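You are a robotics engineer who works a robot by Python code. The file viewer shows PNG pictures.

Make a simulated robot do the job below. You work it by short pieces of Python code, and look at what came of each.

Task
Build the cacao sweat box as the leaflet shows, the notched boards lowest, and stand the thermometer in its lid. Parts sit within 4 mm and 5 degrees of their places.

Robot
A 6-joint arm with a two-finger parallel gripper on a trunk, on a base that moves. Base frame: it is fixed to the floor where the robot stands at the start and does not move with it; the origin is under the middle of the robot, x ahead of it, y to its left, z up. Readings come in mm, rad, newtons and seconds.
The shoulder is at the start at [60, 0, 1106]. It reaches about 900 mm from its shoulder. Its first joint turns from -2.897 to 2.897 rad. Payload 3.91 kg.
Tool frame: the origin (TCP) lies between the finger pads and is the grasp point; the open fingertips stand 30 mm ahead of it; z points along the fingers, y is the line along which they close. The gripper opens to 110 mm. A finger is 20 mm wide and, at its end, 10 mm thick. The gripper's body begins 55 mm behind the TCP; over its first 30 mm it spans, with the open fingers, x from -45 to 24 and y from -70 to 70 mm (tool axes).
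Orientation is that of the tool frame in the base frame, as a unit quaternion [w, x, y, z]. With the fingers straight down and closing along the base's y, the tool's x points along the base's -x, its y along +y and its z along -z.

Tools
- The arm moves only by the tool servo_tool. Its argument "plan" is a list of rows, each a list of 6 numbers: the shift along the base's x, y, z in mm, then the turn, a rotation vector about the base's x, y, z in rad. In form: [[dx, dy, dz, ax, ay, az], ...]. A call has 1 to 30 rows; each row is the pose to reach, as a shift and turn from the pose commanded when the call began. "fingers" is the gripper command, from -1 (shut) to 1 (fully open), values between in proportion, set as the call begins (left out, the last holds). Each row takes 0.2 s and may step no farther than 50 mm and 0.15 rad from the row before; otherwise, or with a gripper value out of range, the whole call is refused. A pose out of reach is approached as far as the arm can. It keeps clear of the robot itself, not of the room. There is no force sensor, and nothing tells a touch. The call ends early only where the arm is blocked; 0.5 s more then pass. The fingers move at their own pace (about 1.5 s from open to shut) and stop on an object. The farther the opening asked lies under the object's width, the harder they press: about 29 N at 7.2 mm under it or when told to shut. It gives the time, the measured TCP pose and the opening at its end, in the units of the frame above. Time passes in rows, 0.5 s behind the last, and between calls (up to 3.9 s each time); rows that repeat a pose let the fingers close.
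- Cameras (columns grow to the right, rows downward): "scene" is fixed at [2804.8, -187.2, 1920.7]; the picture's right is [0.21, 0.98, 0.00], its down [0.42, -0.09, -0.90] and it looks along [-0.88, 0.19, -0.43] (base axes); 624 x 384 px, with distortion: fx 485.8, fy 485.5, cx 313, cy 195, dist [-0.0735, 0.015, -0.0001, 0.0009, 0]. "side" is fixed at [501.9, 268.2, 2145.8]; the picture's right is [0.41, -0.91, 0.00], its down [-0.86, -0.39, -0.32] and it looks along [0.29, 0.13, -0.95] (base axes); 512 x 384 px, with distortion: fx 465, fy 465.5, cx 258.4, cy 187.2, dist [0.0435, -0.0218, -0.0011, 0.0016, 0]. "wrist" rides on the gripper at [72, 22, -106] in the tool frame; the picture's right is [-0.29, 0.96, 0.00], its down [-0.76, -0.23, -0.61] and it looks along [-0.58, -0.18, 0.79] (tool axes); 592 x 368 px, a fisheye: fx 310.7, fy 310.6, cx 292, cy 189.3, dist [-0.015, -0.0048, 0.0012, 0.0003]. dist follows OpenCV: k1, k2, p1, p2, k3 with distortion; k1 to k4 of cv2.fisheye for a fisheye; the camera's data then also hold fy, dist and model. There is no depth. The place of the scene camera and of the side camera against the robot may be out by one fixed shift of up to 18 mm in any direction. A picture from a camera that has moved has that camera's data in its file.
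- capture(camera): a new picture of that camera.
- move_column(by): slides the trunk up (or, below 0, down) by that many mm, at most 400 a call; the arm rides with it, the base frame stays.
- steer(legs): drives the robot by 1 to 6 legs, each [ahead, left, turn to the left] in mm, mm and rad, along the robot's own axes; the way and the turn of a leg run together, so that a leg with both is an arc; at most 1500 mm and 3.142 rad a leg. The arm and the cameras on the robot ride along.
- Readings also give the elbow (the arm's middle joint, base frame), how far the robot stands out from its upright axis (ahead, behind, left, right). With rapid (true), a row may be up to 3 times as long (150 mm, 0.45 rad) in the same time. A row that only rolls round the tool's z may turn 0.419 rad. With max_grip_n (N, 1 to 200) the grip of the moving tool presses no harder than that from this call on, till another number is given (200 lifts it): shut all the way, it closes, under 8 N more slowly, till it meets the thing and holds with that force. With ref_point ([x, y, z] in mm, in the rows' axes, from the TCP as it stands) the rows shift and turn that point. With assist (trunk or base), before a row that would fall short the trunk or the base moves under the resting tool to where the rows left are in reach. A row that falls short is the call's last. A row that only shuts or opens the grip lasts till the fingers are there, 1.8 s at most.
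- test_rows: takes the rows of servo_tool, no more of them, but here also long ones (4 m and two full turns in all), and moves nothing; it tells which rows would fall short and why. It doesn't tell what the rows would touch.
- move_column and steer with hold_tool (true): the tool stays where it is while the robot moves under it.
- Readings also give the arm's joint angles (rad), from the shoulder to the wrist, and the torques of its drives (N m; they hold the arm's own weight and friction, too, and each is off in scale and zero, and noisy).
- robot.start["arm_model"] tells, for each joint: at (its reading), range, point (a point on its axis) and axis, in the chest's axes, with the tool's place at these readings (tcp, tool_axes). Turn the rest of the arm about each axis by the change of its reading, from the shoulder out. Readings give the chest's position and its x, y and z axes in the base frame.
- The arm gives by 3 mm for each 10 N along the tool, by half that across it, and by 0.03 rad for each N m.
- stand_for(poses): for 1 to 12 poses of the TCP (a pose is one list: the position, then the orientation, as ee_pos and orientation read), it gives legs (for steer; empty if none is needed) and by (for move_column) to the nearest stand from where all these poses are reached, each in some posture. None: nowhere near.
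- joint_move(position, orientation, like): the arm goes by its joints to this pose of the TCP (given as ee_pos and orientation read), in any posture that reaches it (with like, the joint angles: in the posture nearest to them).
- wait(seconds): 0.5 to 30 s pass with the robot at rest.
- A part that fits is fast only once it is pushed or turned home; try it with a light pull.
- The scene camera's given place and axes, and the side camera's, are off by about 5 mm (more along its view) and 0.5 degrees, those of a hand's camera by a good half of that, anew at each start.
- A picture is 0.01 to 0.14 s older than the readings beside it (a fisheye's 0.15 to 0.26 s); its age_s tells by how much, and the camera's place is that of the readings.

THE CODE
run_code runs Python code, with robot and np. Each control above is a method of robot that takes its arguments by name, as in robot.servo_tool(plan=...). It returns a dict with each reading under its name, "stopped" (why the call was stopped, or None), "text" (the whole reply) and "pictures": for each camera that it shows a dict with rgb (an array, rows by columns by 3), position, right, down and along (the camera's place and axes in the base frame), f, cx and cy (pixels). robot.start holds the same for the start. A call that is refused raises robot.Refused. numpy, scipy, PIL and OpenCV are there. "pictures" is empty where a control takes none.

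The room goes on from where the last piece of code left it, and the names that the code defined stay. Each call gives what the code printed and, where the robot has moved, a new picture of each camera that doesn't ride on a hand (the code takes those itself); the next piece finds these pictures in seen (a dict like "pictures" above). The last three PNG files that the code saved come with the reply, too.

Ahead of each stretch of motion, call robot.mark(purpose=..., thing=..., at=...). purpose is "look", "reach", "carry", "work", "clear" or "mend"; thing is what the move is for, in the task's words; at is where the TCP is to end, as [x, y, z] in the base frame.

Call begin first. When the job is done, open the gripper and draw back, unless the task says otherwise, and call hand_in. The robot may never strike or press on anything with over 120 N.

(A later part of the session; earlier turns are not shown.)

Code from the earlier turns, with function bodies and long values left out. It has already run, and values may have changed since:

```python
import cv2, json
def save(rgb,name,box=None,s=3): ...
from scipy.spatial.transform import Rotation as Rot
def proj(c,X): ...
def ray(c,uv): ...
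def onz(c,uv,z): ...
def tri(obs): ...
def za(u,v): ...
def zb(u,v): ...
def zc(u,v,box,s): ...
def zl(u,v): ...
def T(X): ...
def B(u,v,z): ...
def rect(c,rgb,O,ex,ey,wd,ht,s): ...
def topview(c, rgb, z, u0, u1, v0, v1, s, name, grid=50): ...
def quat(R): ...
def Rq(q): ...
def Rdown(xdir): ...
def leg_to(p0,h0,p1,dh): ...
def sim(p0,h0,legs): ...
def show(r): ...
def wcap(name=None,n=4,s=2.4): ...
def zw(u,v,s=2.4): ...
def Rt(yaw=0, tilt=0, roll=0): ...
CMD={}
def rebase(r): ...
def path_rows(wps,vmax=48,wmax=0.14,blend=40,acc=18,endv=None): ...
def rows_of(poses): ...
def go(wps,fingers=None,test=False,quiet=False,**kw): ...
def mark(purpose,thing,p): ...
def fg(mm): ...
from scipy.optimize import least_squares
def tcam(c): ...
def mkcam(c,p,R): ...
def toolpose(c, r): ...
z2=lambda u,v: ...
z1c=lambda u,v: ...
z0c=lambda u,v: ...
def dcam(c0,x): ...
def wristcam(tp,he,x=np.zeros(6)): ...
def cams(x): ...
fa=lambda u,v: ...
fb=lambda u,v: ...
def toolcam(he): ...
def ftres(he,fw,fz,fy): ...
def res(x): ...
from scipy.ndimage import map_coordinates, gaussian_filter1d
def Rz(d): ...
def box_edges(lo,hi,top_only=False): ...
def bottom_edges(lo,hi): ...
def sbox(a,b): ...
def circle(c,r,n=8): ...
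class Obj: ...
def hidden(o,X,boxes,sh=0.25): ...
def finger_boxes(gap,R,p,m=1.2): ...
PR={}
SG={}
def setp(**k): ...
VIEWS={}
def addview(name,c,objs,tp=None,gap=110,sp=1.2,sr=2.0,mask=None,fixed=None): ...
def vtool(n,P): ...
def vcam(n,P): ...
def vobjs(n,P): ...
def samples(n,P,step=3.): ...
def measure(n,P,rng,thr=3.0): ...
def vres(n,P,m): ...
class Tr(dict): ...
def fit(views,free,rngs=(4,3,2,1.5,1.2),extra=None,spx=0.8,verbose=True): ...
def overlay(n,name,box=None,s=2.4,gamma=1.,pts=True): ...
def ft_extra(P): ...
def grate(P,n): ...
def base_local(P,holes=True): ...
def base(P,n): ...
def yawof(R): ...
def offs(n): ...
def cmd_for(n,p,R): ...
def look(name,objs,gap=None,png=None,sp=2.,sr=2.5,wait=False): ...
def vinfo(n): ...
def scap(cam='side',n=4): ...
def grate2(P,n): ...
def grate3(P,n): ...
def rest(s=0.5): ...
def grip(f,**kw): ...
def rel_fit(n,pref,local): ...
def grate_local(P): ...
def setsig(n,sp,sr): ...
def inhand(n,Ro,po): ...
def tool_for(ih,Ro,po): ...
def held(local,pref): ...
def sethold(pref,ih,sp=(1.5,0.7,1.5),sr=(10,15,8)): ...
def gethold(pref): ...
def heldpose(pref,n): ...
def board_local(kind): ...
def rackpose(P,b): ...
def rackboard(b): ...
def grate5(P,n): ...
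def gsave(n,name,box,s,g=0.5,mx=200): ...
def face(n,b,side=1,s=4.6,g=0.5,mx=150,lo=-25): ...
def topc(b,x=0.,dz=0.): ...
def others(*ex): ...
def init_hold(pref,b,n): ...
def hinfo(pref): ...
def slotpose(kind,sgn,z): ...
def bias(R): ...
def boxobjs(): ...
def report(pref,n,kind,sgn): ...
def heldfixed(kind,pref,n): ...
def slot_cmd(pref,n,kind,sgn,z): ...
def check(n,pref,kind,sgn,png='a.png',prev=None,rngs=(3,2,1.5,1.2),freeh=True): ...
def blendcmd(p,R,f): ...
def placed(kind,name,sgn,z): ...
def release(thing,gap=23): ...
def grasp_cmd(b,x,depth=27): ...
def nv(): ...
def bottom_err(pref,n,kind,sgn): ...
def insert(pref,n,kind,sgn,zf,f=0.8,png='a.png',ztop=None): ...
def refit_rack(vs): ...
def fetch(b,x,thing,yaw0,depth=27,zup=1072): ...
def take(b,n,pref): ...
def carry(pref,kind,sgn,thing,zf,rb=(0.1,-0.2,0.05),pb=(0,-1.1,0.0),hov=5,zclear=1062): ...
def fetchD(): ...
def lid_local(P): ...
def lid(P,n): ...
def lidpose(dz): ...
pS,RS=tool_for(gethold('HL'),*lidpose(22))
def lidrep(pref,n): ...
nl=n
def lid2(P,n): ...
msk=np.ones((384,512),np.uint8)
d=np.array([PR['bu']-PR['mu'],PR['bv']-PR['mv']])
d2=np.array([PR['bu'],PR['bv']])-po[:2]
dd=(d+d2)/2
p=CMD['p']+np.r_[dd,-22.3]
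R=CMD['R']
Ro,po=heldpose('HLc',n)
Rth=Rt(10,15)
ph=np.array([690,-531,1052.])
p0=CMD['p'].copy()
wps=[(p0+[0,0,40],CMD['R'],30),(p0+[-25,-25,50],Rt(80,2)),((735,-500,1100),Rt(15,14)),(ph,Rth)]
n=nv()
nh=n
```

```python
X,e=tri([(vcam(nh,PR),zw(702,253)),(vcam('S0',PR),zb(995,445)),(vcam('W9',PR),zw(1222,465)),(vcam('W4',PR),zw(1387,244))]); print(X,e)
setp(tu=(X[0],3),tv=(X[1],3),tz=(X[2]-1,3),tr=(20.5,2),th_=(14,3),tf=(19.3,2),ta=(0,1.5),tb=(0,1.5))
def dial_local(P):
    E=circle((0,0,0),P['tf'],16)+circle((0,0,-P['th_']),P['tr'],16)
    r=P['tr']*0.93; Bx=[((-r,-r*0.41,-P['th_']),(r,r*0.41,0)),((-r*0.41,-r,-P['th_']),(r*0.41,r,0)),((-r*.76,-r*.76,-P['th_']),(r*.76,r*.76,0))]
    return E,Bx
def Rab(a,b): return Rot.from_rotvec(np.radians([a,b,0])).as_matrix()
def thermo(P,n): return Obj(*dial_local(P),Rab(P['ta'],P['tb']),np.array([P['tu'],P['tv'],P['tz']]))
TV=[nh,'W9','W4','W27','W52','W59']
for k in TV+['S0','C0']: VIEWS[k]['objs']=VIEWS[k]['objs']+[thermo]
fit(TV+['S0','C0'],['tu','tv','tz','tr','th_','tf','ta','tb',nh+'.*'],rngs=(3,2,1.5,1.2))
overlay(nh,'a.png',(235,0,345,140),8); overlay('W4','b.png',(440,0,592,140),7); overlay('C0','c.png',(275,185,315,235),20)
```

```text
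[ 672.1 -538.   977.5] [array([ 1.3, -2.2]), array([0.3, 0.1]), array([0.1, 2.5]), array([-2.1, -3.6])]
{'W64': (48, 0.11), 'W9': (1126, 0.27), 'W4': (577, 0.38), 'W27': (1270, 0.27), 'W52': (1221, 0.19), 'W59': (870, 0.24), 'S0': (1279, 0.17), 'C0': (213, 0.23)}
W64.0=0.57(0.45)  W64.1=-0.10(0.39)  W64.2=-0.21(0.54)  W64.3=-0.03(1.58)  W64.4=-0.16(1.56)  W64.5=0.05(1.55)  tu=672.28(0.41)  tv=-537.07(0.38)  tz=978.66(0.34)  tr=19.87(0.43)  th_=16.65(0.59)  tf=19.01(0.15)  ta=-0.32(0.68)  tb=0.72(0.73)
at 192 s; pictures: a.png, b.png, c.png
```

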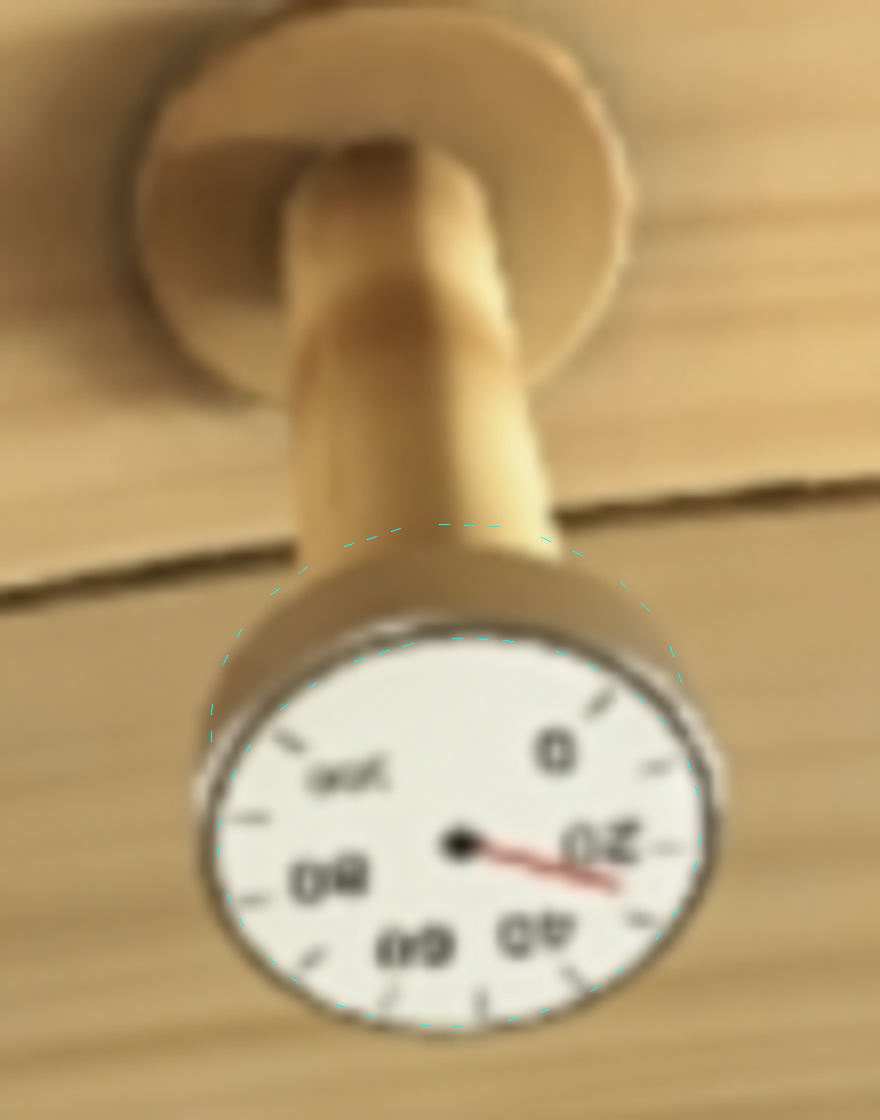

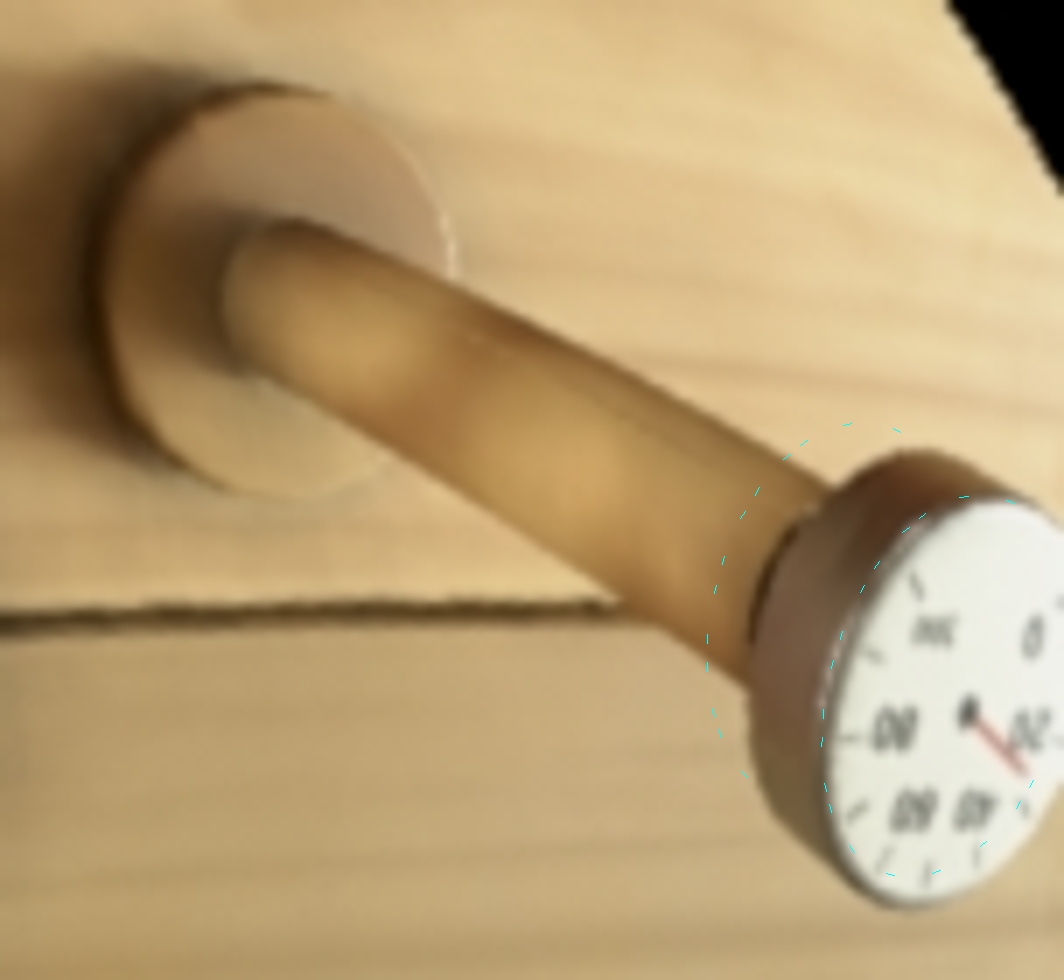

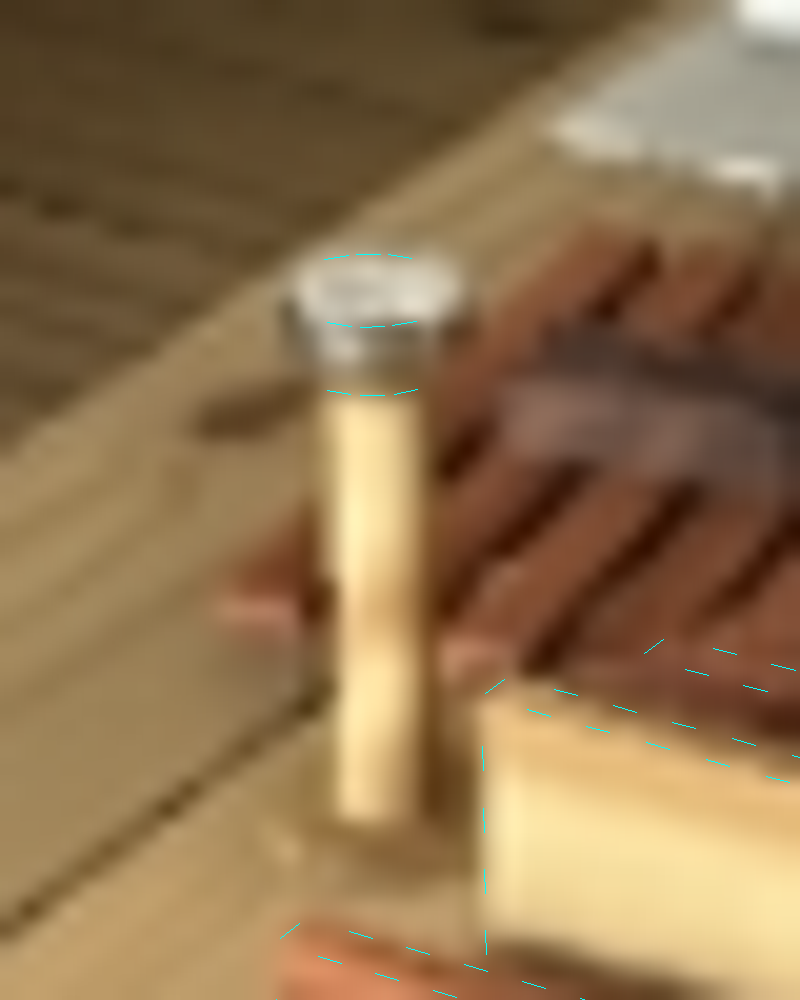

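```python
PR['th_']=12.5; PR['tr']=20.7; SG['th_']=(12.5,1); SG['tr']=(20.7,.5); PR['ta']=PR['tb']=0.
dp,dR=offs(nh); print(dp)
tip=np.array([PR['tu'],PR['tv'],970.]); p=tip-Rth[:,2]*30-dp-[0,0,0.8]; print(p)
mark('reach','the thermometer',p)
r=go([(p+[1,0,25],Rth,16),(p,Rth,10)],fingers=fg(56),blend=10,endv=5); r=rest(); n=nv()
look(n,[thermo],sp=0.9,sr=1.6)
fit([n,nh,'S0','W9','C0'],[n+'.*',nh+'.*','tu','tv','tz','tr','th_','tf'],rngs=(4,3,2,1.5,1.2)); vinfo(n)
pt,Rt_=vtool(n,PR); print('dial top in tool',(Rt_.T@(np.array([PR['tu'],PR['tv'],PR['tz']])-pt)).round(2).tolist(),'tip centre',pt+Rt_[:,2]*30)
overlay(n,'a.png',(190,10,400,230),5)
```

```text
[ 0.  -1.8 -0.5]
[ 679.9 -534.   998.7]
t 193.3 stop None tcp [ 678.6 -536.6  999.1] yaw 10.03 tilt(u,v) -14.28 -2.46 gap 56.1 base [1384.3 -381.5] -2.314
   j [-0.237, 1.011, 0.0, 0.855, -0.021, 1.019, 0.073] tq [-0.65, -21.09, -0.37, -7.28, -0.05, -0.27, -0.02] trunk [-546.0, 44.0]
   read-cmd [-1.3 -2.6  0.4] [0.12, -0.33, 0.02]
{'W65': (75, 0.12), 'W64': (66, 0.13), 'S0': (1273, 0.18), 'W9': (1129, 0.27), 'C0': (213, 0.24)}
W64.0=1.83(0.18)  W64.1=-0.12(0.42)  W64.2=0.16(0.55)  W64.3=-0.16(1.58)  W64.4=0.22(1.55)  W64.5=-1.04(1.48)  tu=673.00(0.71)  tv=-537.02(0.41)  tz=978.38(0.70)  tr=20.85(0.20)  th_=11.61(0.33)  tf=19.15(0.14)  W65.0=0.86(0.44)  W65.1=0.16(0.42)  W65.2=-0.26(0.54)  W65.3=0.05(1.58)  W65.4=0.05(1.58)  W65.5=-0.01(1.60)
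W65 tool [ 680.8 -536.1  998.7] yaw 9.98 tilt [-14.34, -2.45] est-cmd [ 0.9 -2.1  0. ] [0.12, -0.27, -0.04] read-cmd [ 0.  -2.3  0.3]
dial top in tool [-2.42, -0.41, 21.64] tip centre [ 673.3 -537.4  969.7]
at 194 s; pictures: scene, side, a.png
```

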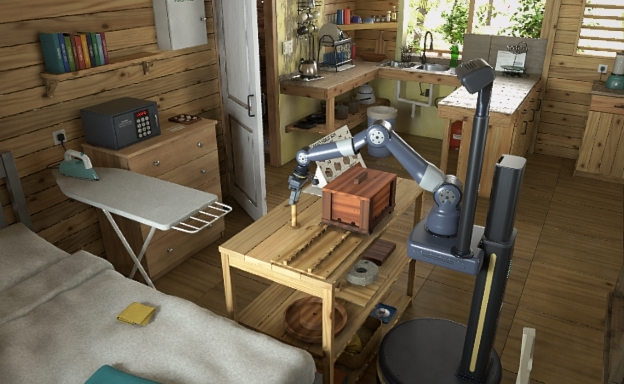

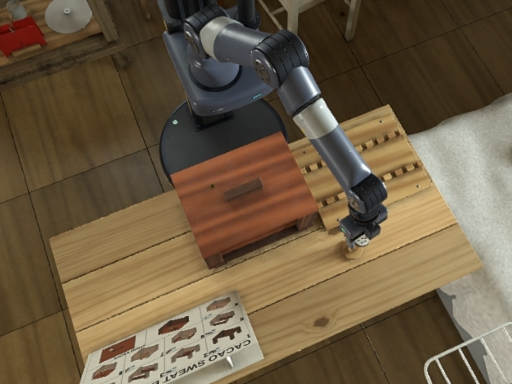

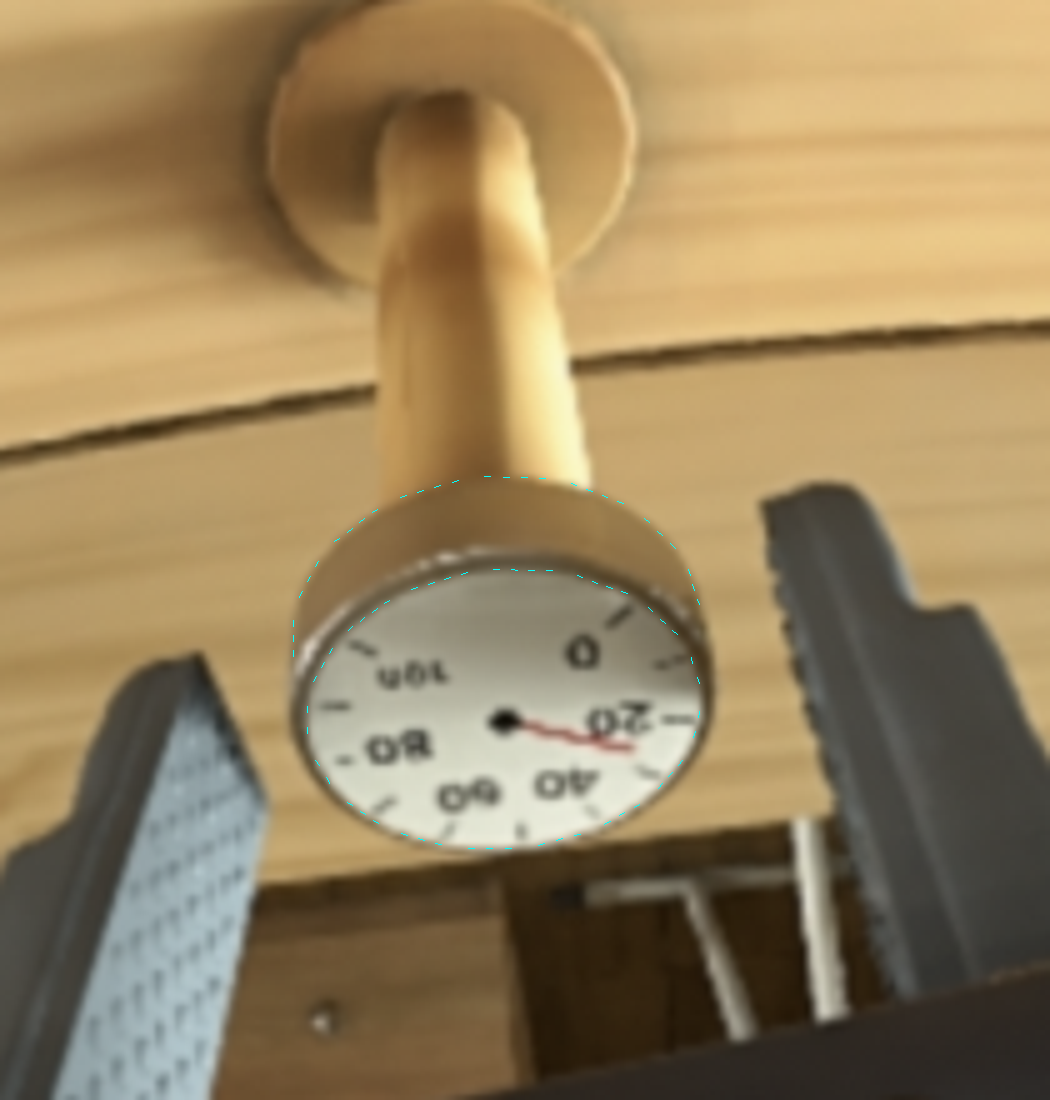

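```python
r=grip(-1,max_grip_n=18)
ih=inhand(n,np.eye(3),np.array([PR['tu'],PR['tv'],PR['tz']])); sethold('HT',ih,sp=(0.7,0.7,0.7),sr=(8,12,0.1))
n2=nv(); look(n2,[held(dial_local,'HT')],sp=0.9,sr=1.6)
fit([n2],['HT.*'],rngs=(3,2,1.5,1.2)); print(gethold('HT')[1]); overlay(n2,'b.png',(190,10,400,230),4)
if 38<r['finger_gap']<44:
    mark('carry','the thermometer',(947,-233,1061))
    r=go([(CMD['p']+[0,0,140],CMD['R'],16)],acc=8); r=rest(); n=nv()
    sethold('HTb',gethold('HT'),sp=(0.7,0.7,0.7),sr=(8,12,0.1))
    look(n,[held(dial_local,'HTb')],sp=0.9,sr=1.6); nT=n
    fit([n],['HTb.*'],rngs=(3,2,1.5,1.2)); overlay(n,'a.png',(190,0,400,220),5)
    cT=scap('scene',6); save(cT.astype(np.uint8),'c.png',(265,140,335,235),11)
```

```text
t 194.9 stop None tcp [ 678.2 -536.5  999.5] yaw 10.05 tilt(u,v) -14.49 -2.39 gap 40.3 base [1384.3 -381.5] -2.314
   j [-0.237, 1.009, 0.0, 0.855, -0.023, 1.018, 0.073] tq [-0.74, -21.44, -0.02, -6.57, -0.01, -0.27, 0.01] trunk [-546.0, 44.0]
   read-cmd [-1.8 -2.6  0.8]
{'W66': (66, 0.17)}
HT.0=-0.14(0.21)  HT.1=0.16(0.12)  HT.2=0.33(0.41)  HT.3=-0.79(6.49)  HT.4=1.08(6.90)  HT.5=0.00(0.10)
[-2.6 -0.2 22. ]
t 197.3 stop None tcp [ 678.7 -535.6 1139.5] yaw 9.95 tilt(u,v) -14.36 -2.31 gap 40.2 base [1384.3 -381.5] -2.314
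   j [-0.236, 0.906, 0.0, 0.621, -0.019, 1.358, 0.065] tq [-0.19, -20.11, -0.36, -7.9, -0.05, -0.24, -0.02] trunk [-546.0, 44.0]
   read-cmd [-1.2 -1.7  0.8] [0.25, -0.25, -0.1]
{'W67': (65, 0.14)}
HTb.0=0.01(0.22)  HTb.1=0.04(0.13)  HTb.2=-0.12(0.43)  HTb.3=0.05(6.47)  HTb.4=-1.68(6.82)  HTb.5=0.00(0.10)
at 198 s; pictures: scene, side, b.png, a.png, c.png
```

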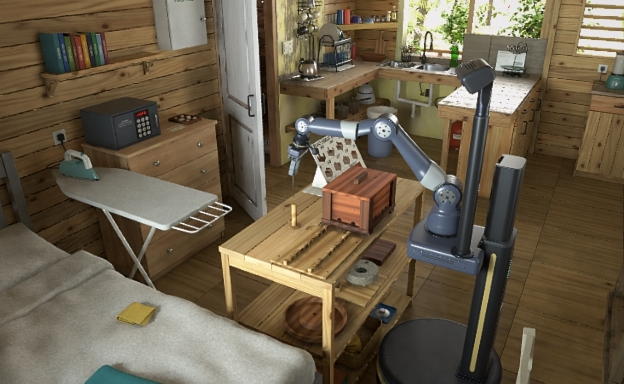

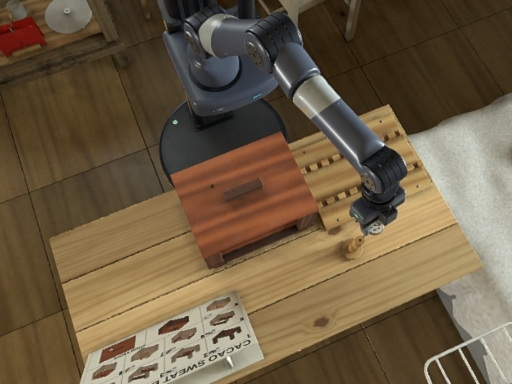

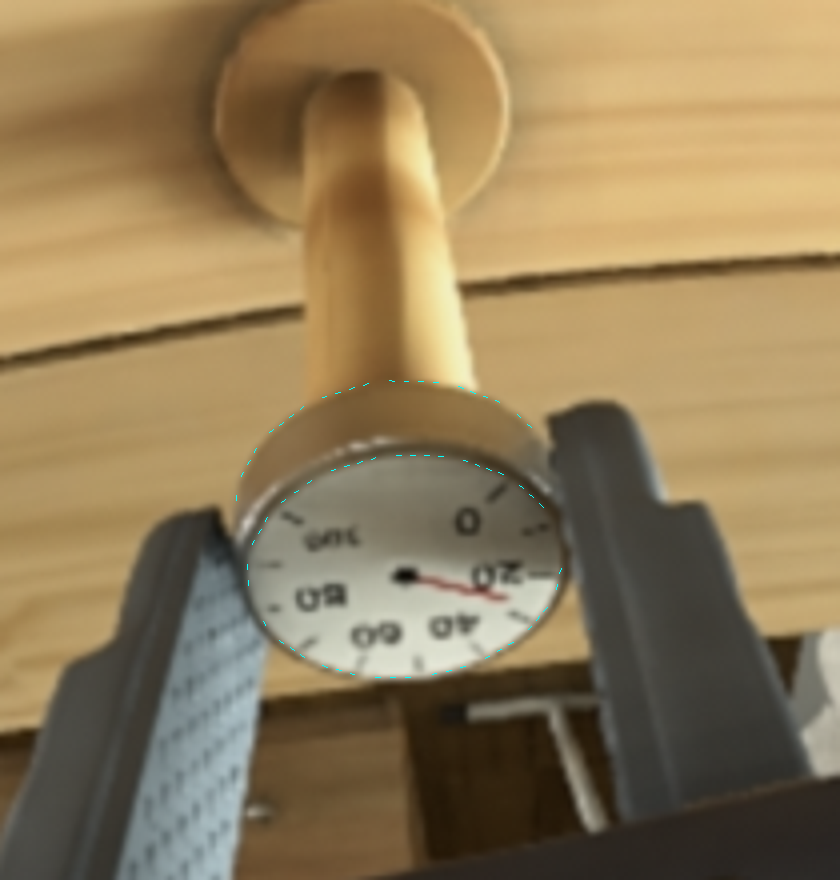

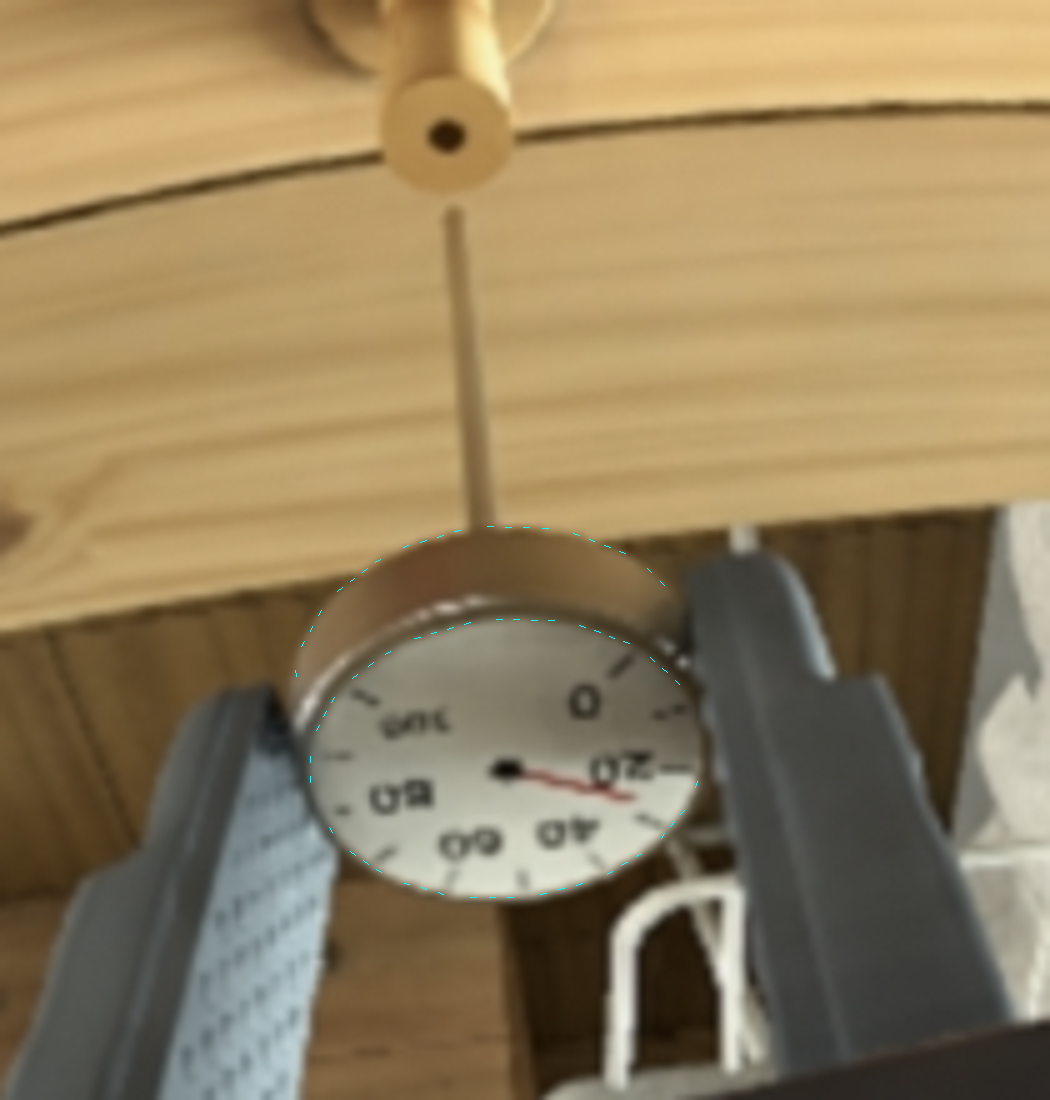

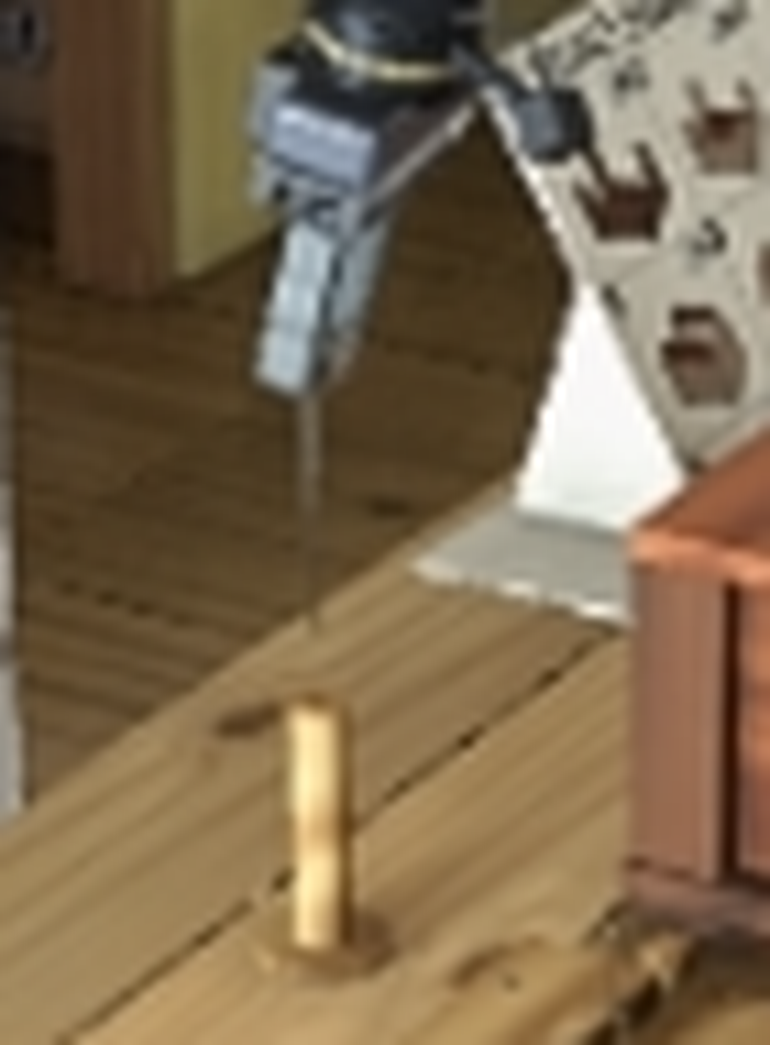

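```python
cw=vcam(nT,PR); Ro,po=heldpose('HTb',nT); print('dial',po,np.degrees(Rot.from_matrix(Ro).as_rotvec()).round(2).tolist())
uvt=zc(453.5,212,(190,0),5); uvh=zc(447,135,(190,0),5)
d=ray(cw,uvt)[0]; ax=-Ro[:,2]
sol=np.linalg.lstsq(np.c_[d,-ax],po-cw['position'],rcond=None)[0]; print('length from dial top',sol[1],'miss',cw['position']+d*sol[0]-(po+ax*sol[1]))
X,e=tri([(cw,uvt),(vcam('C0',PR),zc(314,630,(265,140),11))]); print('tri',X,X-po,e)
print('bore',onz(cw,uvh,966.5), onz(cw,zc(430,135,(190,0),5),966.5)-onz(cw,zc(465,135,(190,0),5),966.5))
sT=scap(n=8); addview('S67',dict(rgbf=sT),[lid2]+boxobjs(),fixed='S'); addview('C67',dict(rgbf=cT),[lid2]+boxobjs(),fixed='C')
SG['mz']=(PR['mz'],0.4)
fit(['S67','C67'],['mu','mv','mz','myaw'],rngs=(1.5,1.2)); print(PR['mu']-PR['bu'],PR['mv']-PR['bv'],PR['mz']-PR['bz']-PR['bh'])
def blob(img,uv,r=4):
    x0,y0=np.round(uv).astype(int); g=img[y0-r:y0+r+1,x0-r:x0+r+1,0].astype(float); w=np.clip(np.median(g)-g,0,None); w=np.clip(w-0.25*w.max(),0,None)
    yy,xx=np.mgrid[-r:r+1,-r:r+1]; return np.array([x0+(w*xx).sum()/w.sum(),y0+(w*yy).sum()/w.sum()])
cs=vcam('S67',PR); h0=np.array([PR['mu'],PR['mv'],PR['mz']])+Rz(PR['myaw'])@[46,68,0]
uv=blob(sT,proj(cs,h0)[0]); hole=onz(cs,uv,PR['mz'])[0]; print('hole',hole,Rz(PR['myaw']).T@(hole-[PR['mu'],PR['mv'],PR['mz']]))
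for k in['W1','S0','W54','W52','W27']:
    c_=vcam(k,PR); o=np.array([PR['lu'],PR['lv'],PR['lz']]); q=blob(VIEWS[k]['img'],proj(c_,o+[45.5,68,0])[0]); print(k,onz(c_,q,PR['lz'])[0]-o)
save(sT.astype(np.uint8),'a.png',(340,205,400,270),14)
```

```text
dial [ 671.6 -536.8 1118.5] [0.03, 0.11, -0.03]
length from dial top 128.66186658048997 miss [0.  0.1 0. ]
tri [ 671.8 -536.4  989.6] [   0.2    0.4 -128.9] [array([-0.3, -0.6]), array([-0.1, -0.1])]
bore [[ 676.  -536.9  966.5]] [[0.9 5.9 0. ]]
{'S67': (197, 0.21), 'C67': (163, 0.2)}
mu=892.85(0.33)  mv=-301.66(0.30)  mz=1028.94(0.32)  myaw=0.15(0.17)
-0.12749080185687944 0.6282611687349231 14.619676959675047
hole [ 937.3 -233.9 1028.9] [44.6 67.6  0. ]
W1 [44.7 68.2  0. ]
S0 [44.6 68.8  0. ]
W54 [44.9 68.7  0. ]
W52 [45.  69.2  0. ]
W27 [45.  68.1  0. ]
at 198 s; pictures: a.png
```

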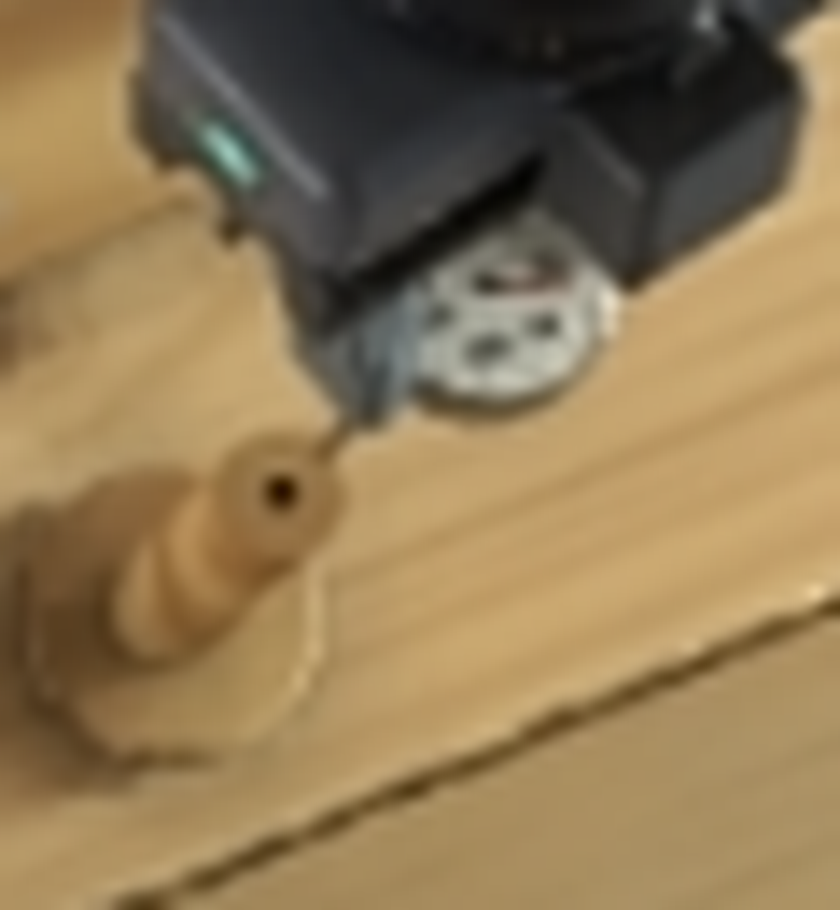

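```python
Xb,e=tri([(cw,uvh),(cs,zc(281,490,(340,205),14))]); print('holder top',Xb,e)
PR['lou']=44.8; PR['lov']=68.5; PR['lor']=3.2
LT=128.8
def holepos(): return np.array([PR['mu'],PR['mv'],PR['mz']])+Rz(PR['myaw'])@[PR['lou'],PR['lov'],0]
def th_tool(pref,dz,yaw): return tool_for(gethold(pref),Rz(yaw),holepos()+[0,0,LT+dz])
pS,RS=th_tool('HTb',5,-22); print(pS,yawof(RS))
pC=pS-[0,-1.0,0.3]; RC=Rot.from_rotvec(-np.radians([0.1,-0.2,0.])).as_matrix()@RS
Rm=Rot.from_rotvec(Rot.from_matrix(RC@CMD['R'].T).as_rotvec()*0.15).as_matrix()@CMD['R']
wps=[(CMD['p']+[6,5,35],CMD['R']),((735,-480,1226),Rm),(np.r_[pC[:2]+[-6,-7],1228],RC),(pC+[0,0,20],RC,20),(pC,RC,10)]
t=go(wps,test=True)
if 'every row' in t['text']:
    r=go(wps,blend=24,endv=4); r=rest(); n=nv()
    sethold('HTc',gethold('HTb'),sp=(0.5,0.5,0.5),sr=(3,4,0.1))
    look(n,[held(dial_local,'HTc'),lid2],sp=0.9,sr=1.6)
    fit([n],[n+'.*','HTc.*'],rngs=(3,2,1.5,1.2)); vinfo(n); overlay(n,'a.png',gamma=0.8)
    save(VIEWS[n]['img'].astype(np.uint8),'b.png',(260,20,305,65),22)
    Ro,po=heldpose('HTc',n); print('tip-hole',po-Ro[:,2]*LT-holepos(),np.degrees(Rot.from_matrix(Ro).as_rotvec()).round(2).tolist())
    print(proj(vcam(n,PR),[po-Ro[:,2]*LT,holepos()]))
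```

```text
holder top [ 673.  -536.8  959.1] [array([0., 0.]), array([-0., -0.])]
[ 945.2 -234.9 1183.2] -12.022053771067943
14 rows: every row is in reach
t 201.5 stop None tcp [ 946.1 -235.6 1185. ] yaw -12.01 tilt(u,v) -14.24 3.05 gap 40.2 base [1384.3 -381.5] -2.314
   j [0.407, 0.152, 0.0, 1.59, 0.056, 1.147, -0.213] tq [-0.35, -9.22, -0.4, -7.51, 0.08, -0.24, -0.03] trunk [-546.0, 44.0]
   read-cmd [ 0.8 -1.6  2.1] [0.02, -0.13, 0.04]
{'W68': (266, 0.2)}
HTc.0=-0.06(0.17)  HTc.1=-0.04(0.12)  HTc.2=0.29(0.36)  HTc.3=-0.04(2.91)  HTc.4=1.14(3.68)  HTc.5=0.00(0.10)  W68.0=0.29(0.31)  W68.1=-0.01(0.30)  W68.2=0.69(0.27)  W68.3=1.19(1.21)  W68.4=-0.88(1.32)  W68.5=0.40(1.27)
W68 tool [ 946.7 -234.5 1184.8] yaw -11.94 tilt [-14.28, 3.08] est-cmd [ 1.5 -0.6  1.9] [0.07, -0.1, 0.1] read-cmd [ 1.2 -0.6  1.2]
tip-hole [1.2 0.3 6.3] [-0.06, 0.03, -21.9]
[[280.4  41.8]
 [281.1  39.7]]
at 202 s; pictures: scene, side, a.png, b.png
```

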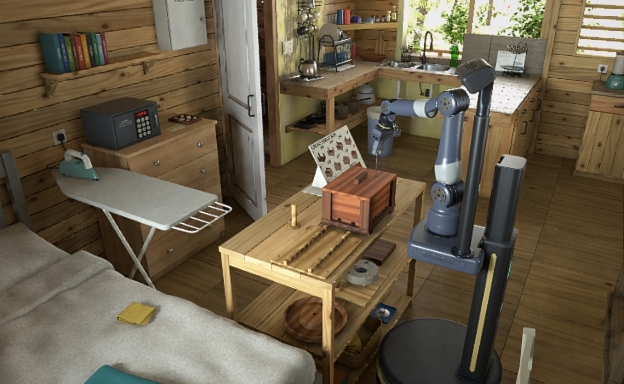

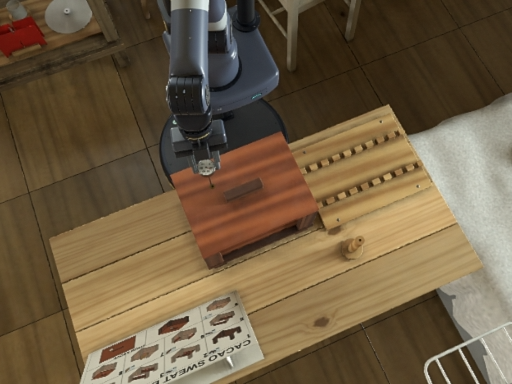

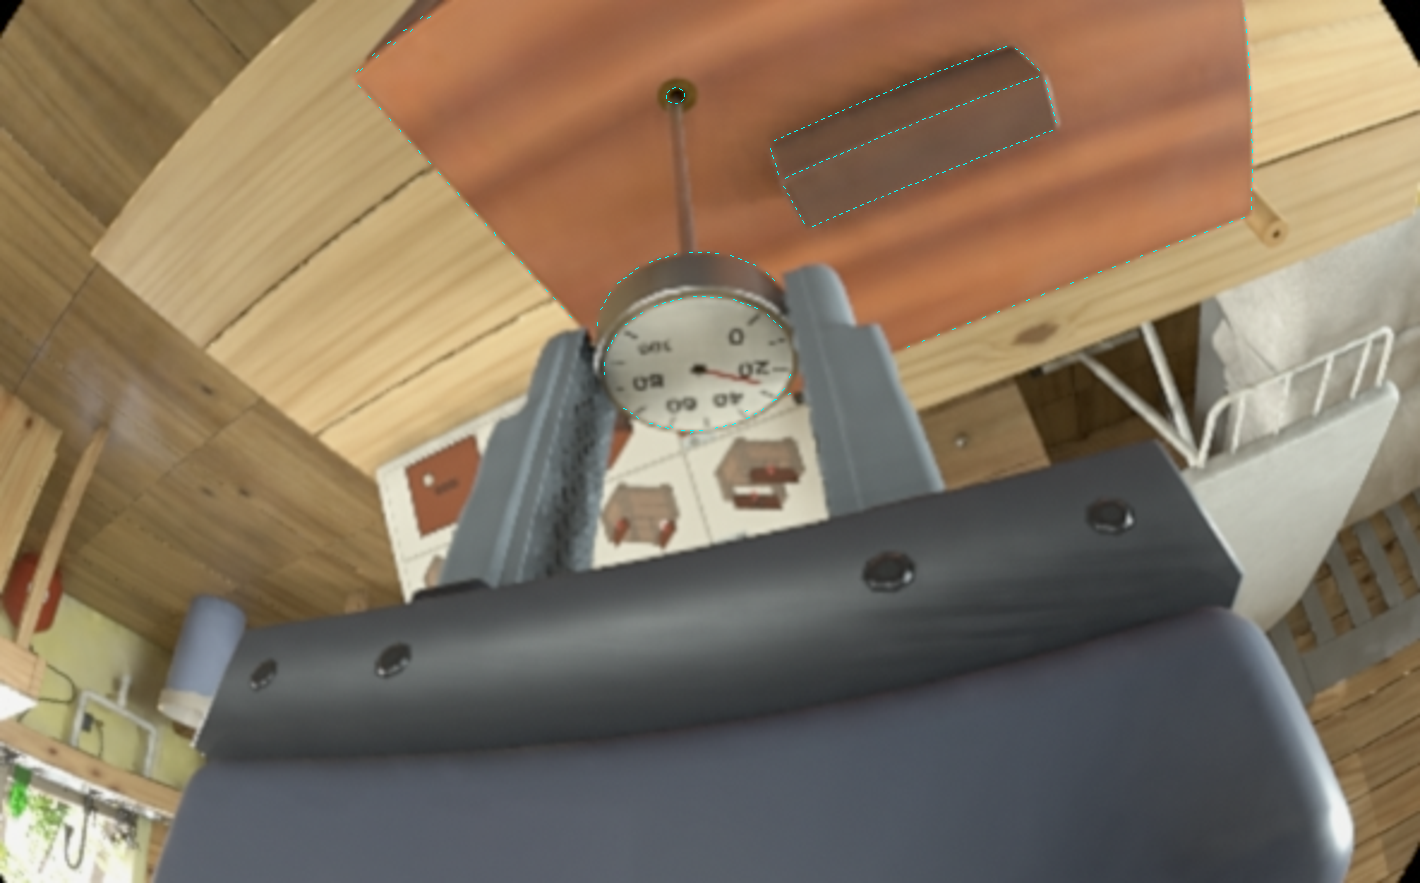

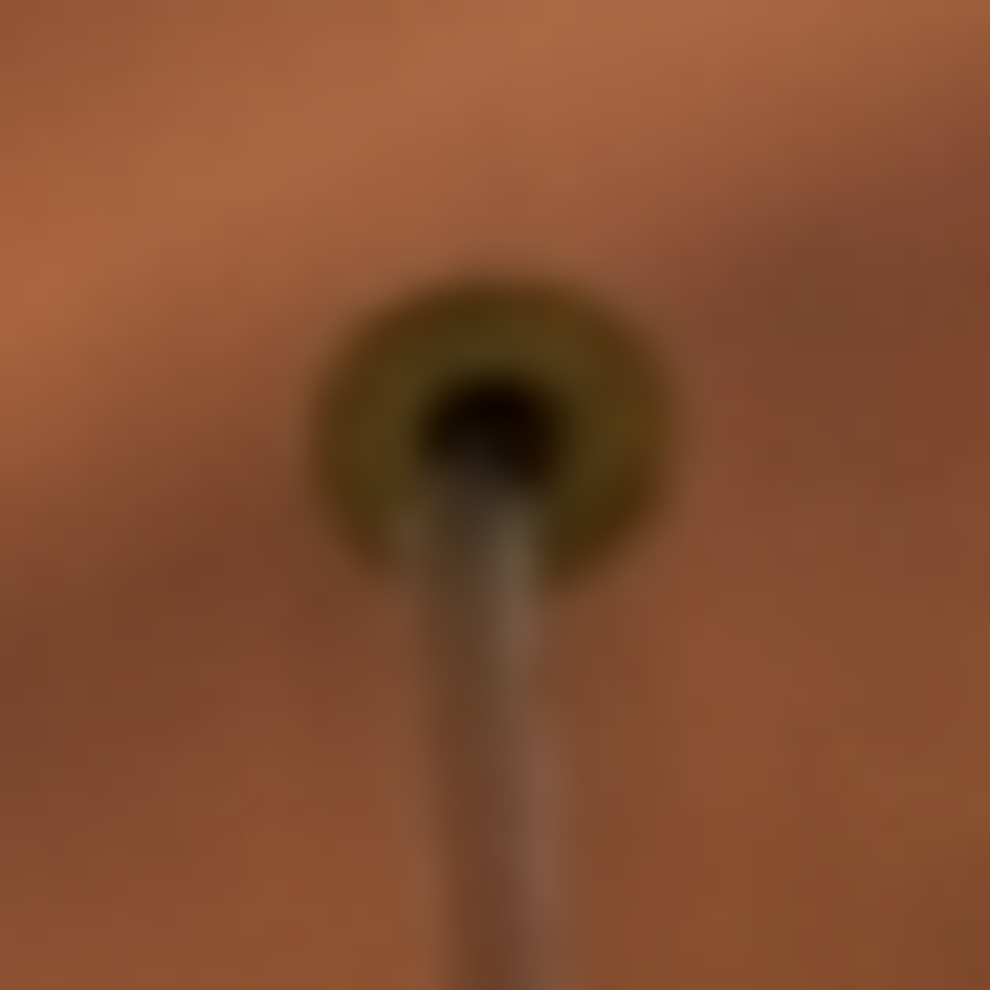

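```python
def hole_uv(n):
    c_=vcam(n,PR); q=proj(c_,holepos())[0]; img=VIEWS[n]['img']
    # fit the brass ring's outer edge, away from the stem
    pts=[]
    for a in np.radians(np.r_[np.arange(125,416,10)]):
        d=np.array([np.cos(a),np.sin(a)]); s=np.arange(5,11.5,0.1); P_=q+s[:,None]*d
        pr=map_coordinates(img[...,0],[P_[:,1],P_[:,0]],order=1); g=gaussian_filter1d(pr,5,order=1); pts.append(q+s[g.argmax()]*d)
    X=onz(c_,np.array(pts),PR['mz']+0.3)[:,:2]
    f=least_squares(lambda x:np.linalg.norm(X-x[:2],axis=1)-x[2],np.r_[X.mean(0),7],loss='soft_l1',f_scale=0.2); return f.x,np.abs(f.fun).mean()
def tip_state(n,pref):
    (hx,hy,rr),e=hole_uv(n); Ro,po=heldpose(pref,n); tip=po-Ro[:,2]*LT
    # cross-check: the tip's pixel as measured against the table
    c_=vcam(n,PR); t2=onz(c_,uvt,tip[2])[0]
    print('ring r %.2f err %.2f'%(rr,e),'hole-model',(np.r_[hx,hy]-holepos()[:2]).round(2).tolist(),'tip-hole',(tip-[hx,hy,PR['mz']]).round(2).tolist(),'by pixel',(t2-[hx,hy,PR['mz']]).round(2).tolist())
    return (tip+t2)/2-[hx,hy,PR['mz']]
e=tip_state(n,'HTc')
p=CMD['p']-e+[0,0,2.0]
r=go([(p,CMD['R'],2.5)],blend=0); r=rest(); n=nv()
look(n,[held(dial_local,'HTc'),lid2],sp=0.9,sr=1.6)
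fit([n],[n+'.*'],rngs=(3,2,1.5,1.2),verbose=False); vinfo(n); e=tip_state(n,'HTc')
save(VIEWS[n]['img'].astype(np.uint8),'b.png',(260,20,305,65),22)
```

```text
ring r 6.90 err 0.09 hole-model [-0.08, -0.63] tip-hole [1.29, 0.97, 6.32] by pixel [1.14, 1.11, 6.32]
t 202.8 stop None tcp [ 943.  -235.6 1179.8] yaw -12.00 tilt(u,v) -14.33 3.10 gap 40.2 base [1384.3 -381.5] -2.314
   j [0.401, 0.159, 0.0, 1.597, 0.054, 1.133, -0.208] tq [0.05, -8.89, -0.4, -6.99, 0.13, -0.29, -0.1] trunk [-546.0, 44.0]
   read-cmd [-1.  -0.6  1.2] [0.08, -0.04, 0.03]
W69 tool [ 944.7 -236.1 1180.3] yaw -11.98 tilt [-14.21, 3.11] est-cmd [ 0.7 -1.1  1.7] [0.09, -0.17, 0.05] read-cmd [ 0.3 -0.6  1.5]
ring r 6.86 err 0.14 hole-model [0.03, -0.79] tip-hole [-0.64, -0.37, 1.81] by pixel [-0.79, -0.23, 1.81]
at 203 s; pictures: scene, side, b.png
```

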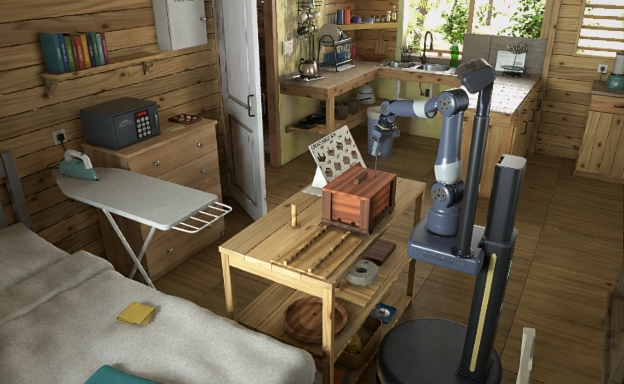

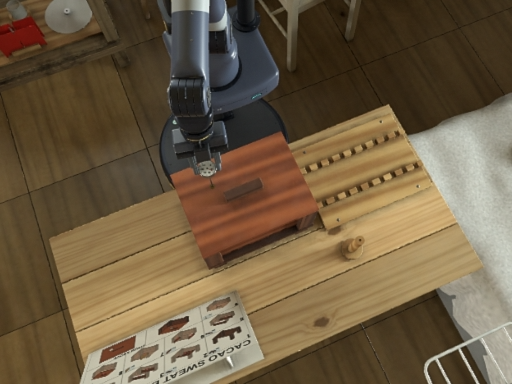

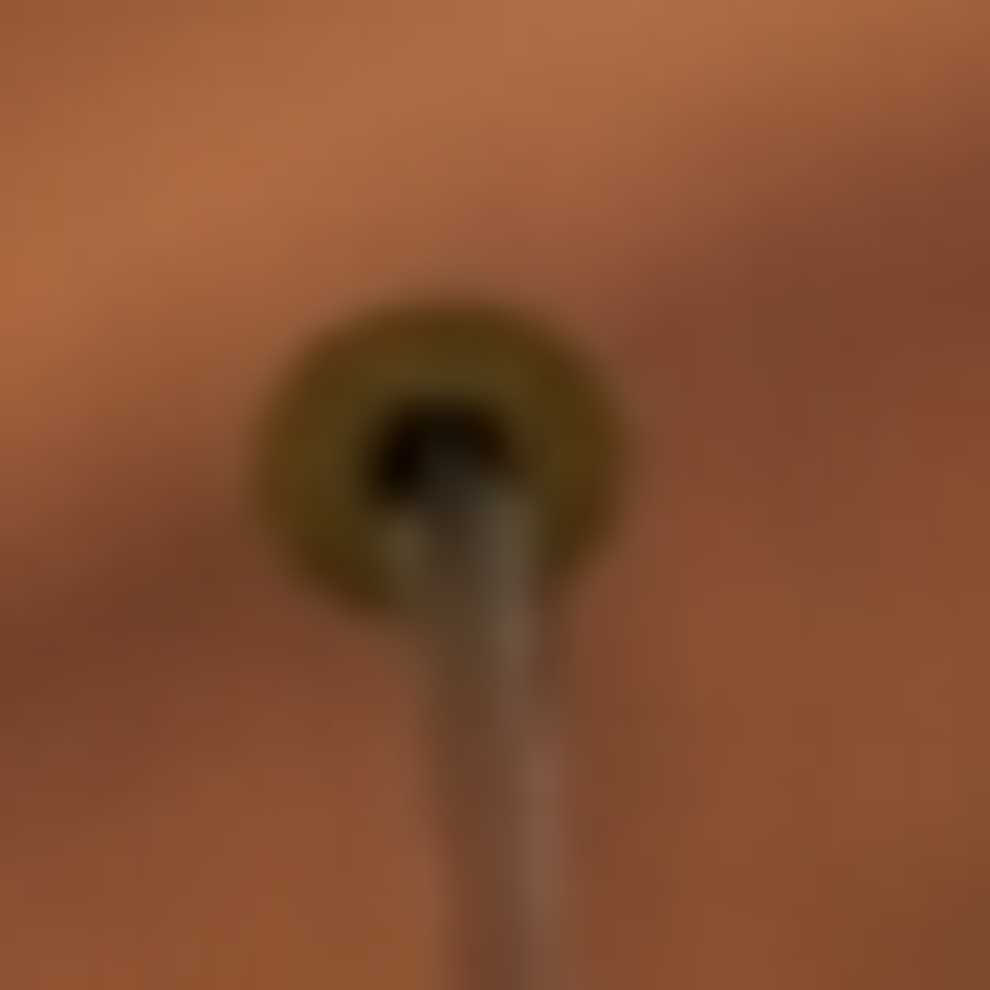

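```python
p=CMD['p']+[0.5,0.7,0]
r=go([(p+[0,0,-0.4],CMD['R'],0.6),(p+[0,0,-7.8],CMD['R'],3)],blend=0); r=rest(); n=nv()
sethold('HTd',gethold('HTc'),sp=(1,0.5,1),sr=(10,20,0.1))
look(n,[held(dial_local,'HTd'),lid2],sp=0.9,sr=1.6)
fit([n],[n+'.*','HTd.*'],rngs=(3,2,1.5,1.2)); vinfo(n); e=tip_state(n,'HTd')
save(VIEWS[n]['img'].astype(np.uint8),'b.png',(260,20,305,65),22); overlay(n,'a.png',(190,0,400,220),4)
```

```text
t 204.6 stop None tcp [ 944.2 -233.6 1171.4] yaw -11.99 tilt(u,v) -14.18 3.15 gap 40.2 base [1384.3 -381.5] -2.314
   j [0.405, 0.168, 0.0, 1.614, 0.056, 1.108, -0.213] tq [-0.99, -9.15, -0.32, -7.46, 0.01, -0.17, 0.04] trunk [-546.0, 44.0]
   read-cmd [-0.3  0.7  0.6] [0.12, -0.19, 0.03]
{'W70': (285, 0.16)}
HTd.0=-0.07(0.25)  HTd.1=0.01(0.13)  HTd.2=0.06(0.51)  HTd.3=-1.53(7.63)  HTd.4=-1.87(7.82)  HTd.5=0.00(0.10)  W70.0=0.42(0.27)  W70.1=-0.86(0.26)  W70.2=0.39(0.24)  W70.3=0.71(1.12)  W70.4=-0.57(1.24)  W70.5=0.56(1.18)
W70 tool [ 944.5 -235.1 1172.3] yaw -11.94 tilt [-14.23, 3.11] est-cmd [ 0.  -0.8  1.5] [0.1, -0.15, 0.09] read-cmd [-0.4  0.1  1.1]
ring r 6.86 err 0.09 hole-model [0.01, -0.79] tip-hole [-1.2, 0.56, -6.26] by pixel [-1.01, 0.84, -6.26]
at 205 s; pictures: scene, side, b.png, a.png
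```

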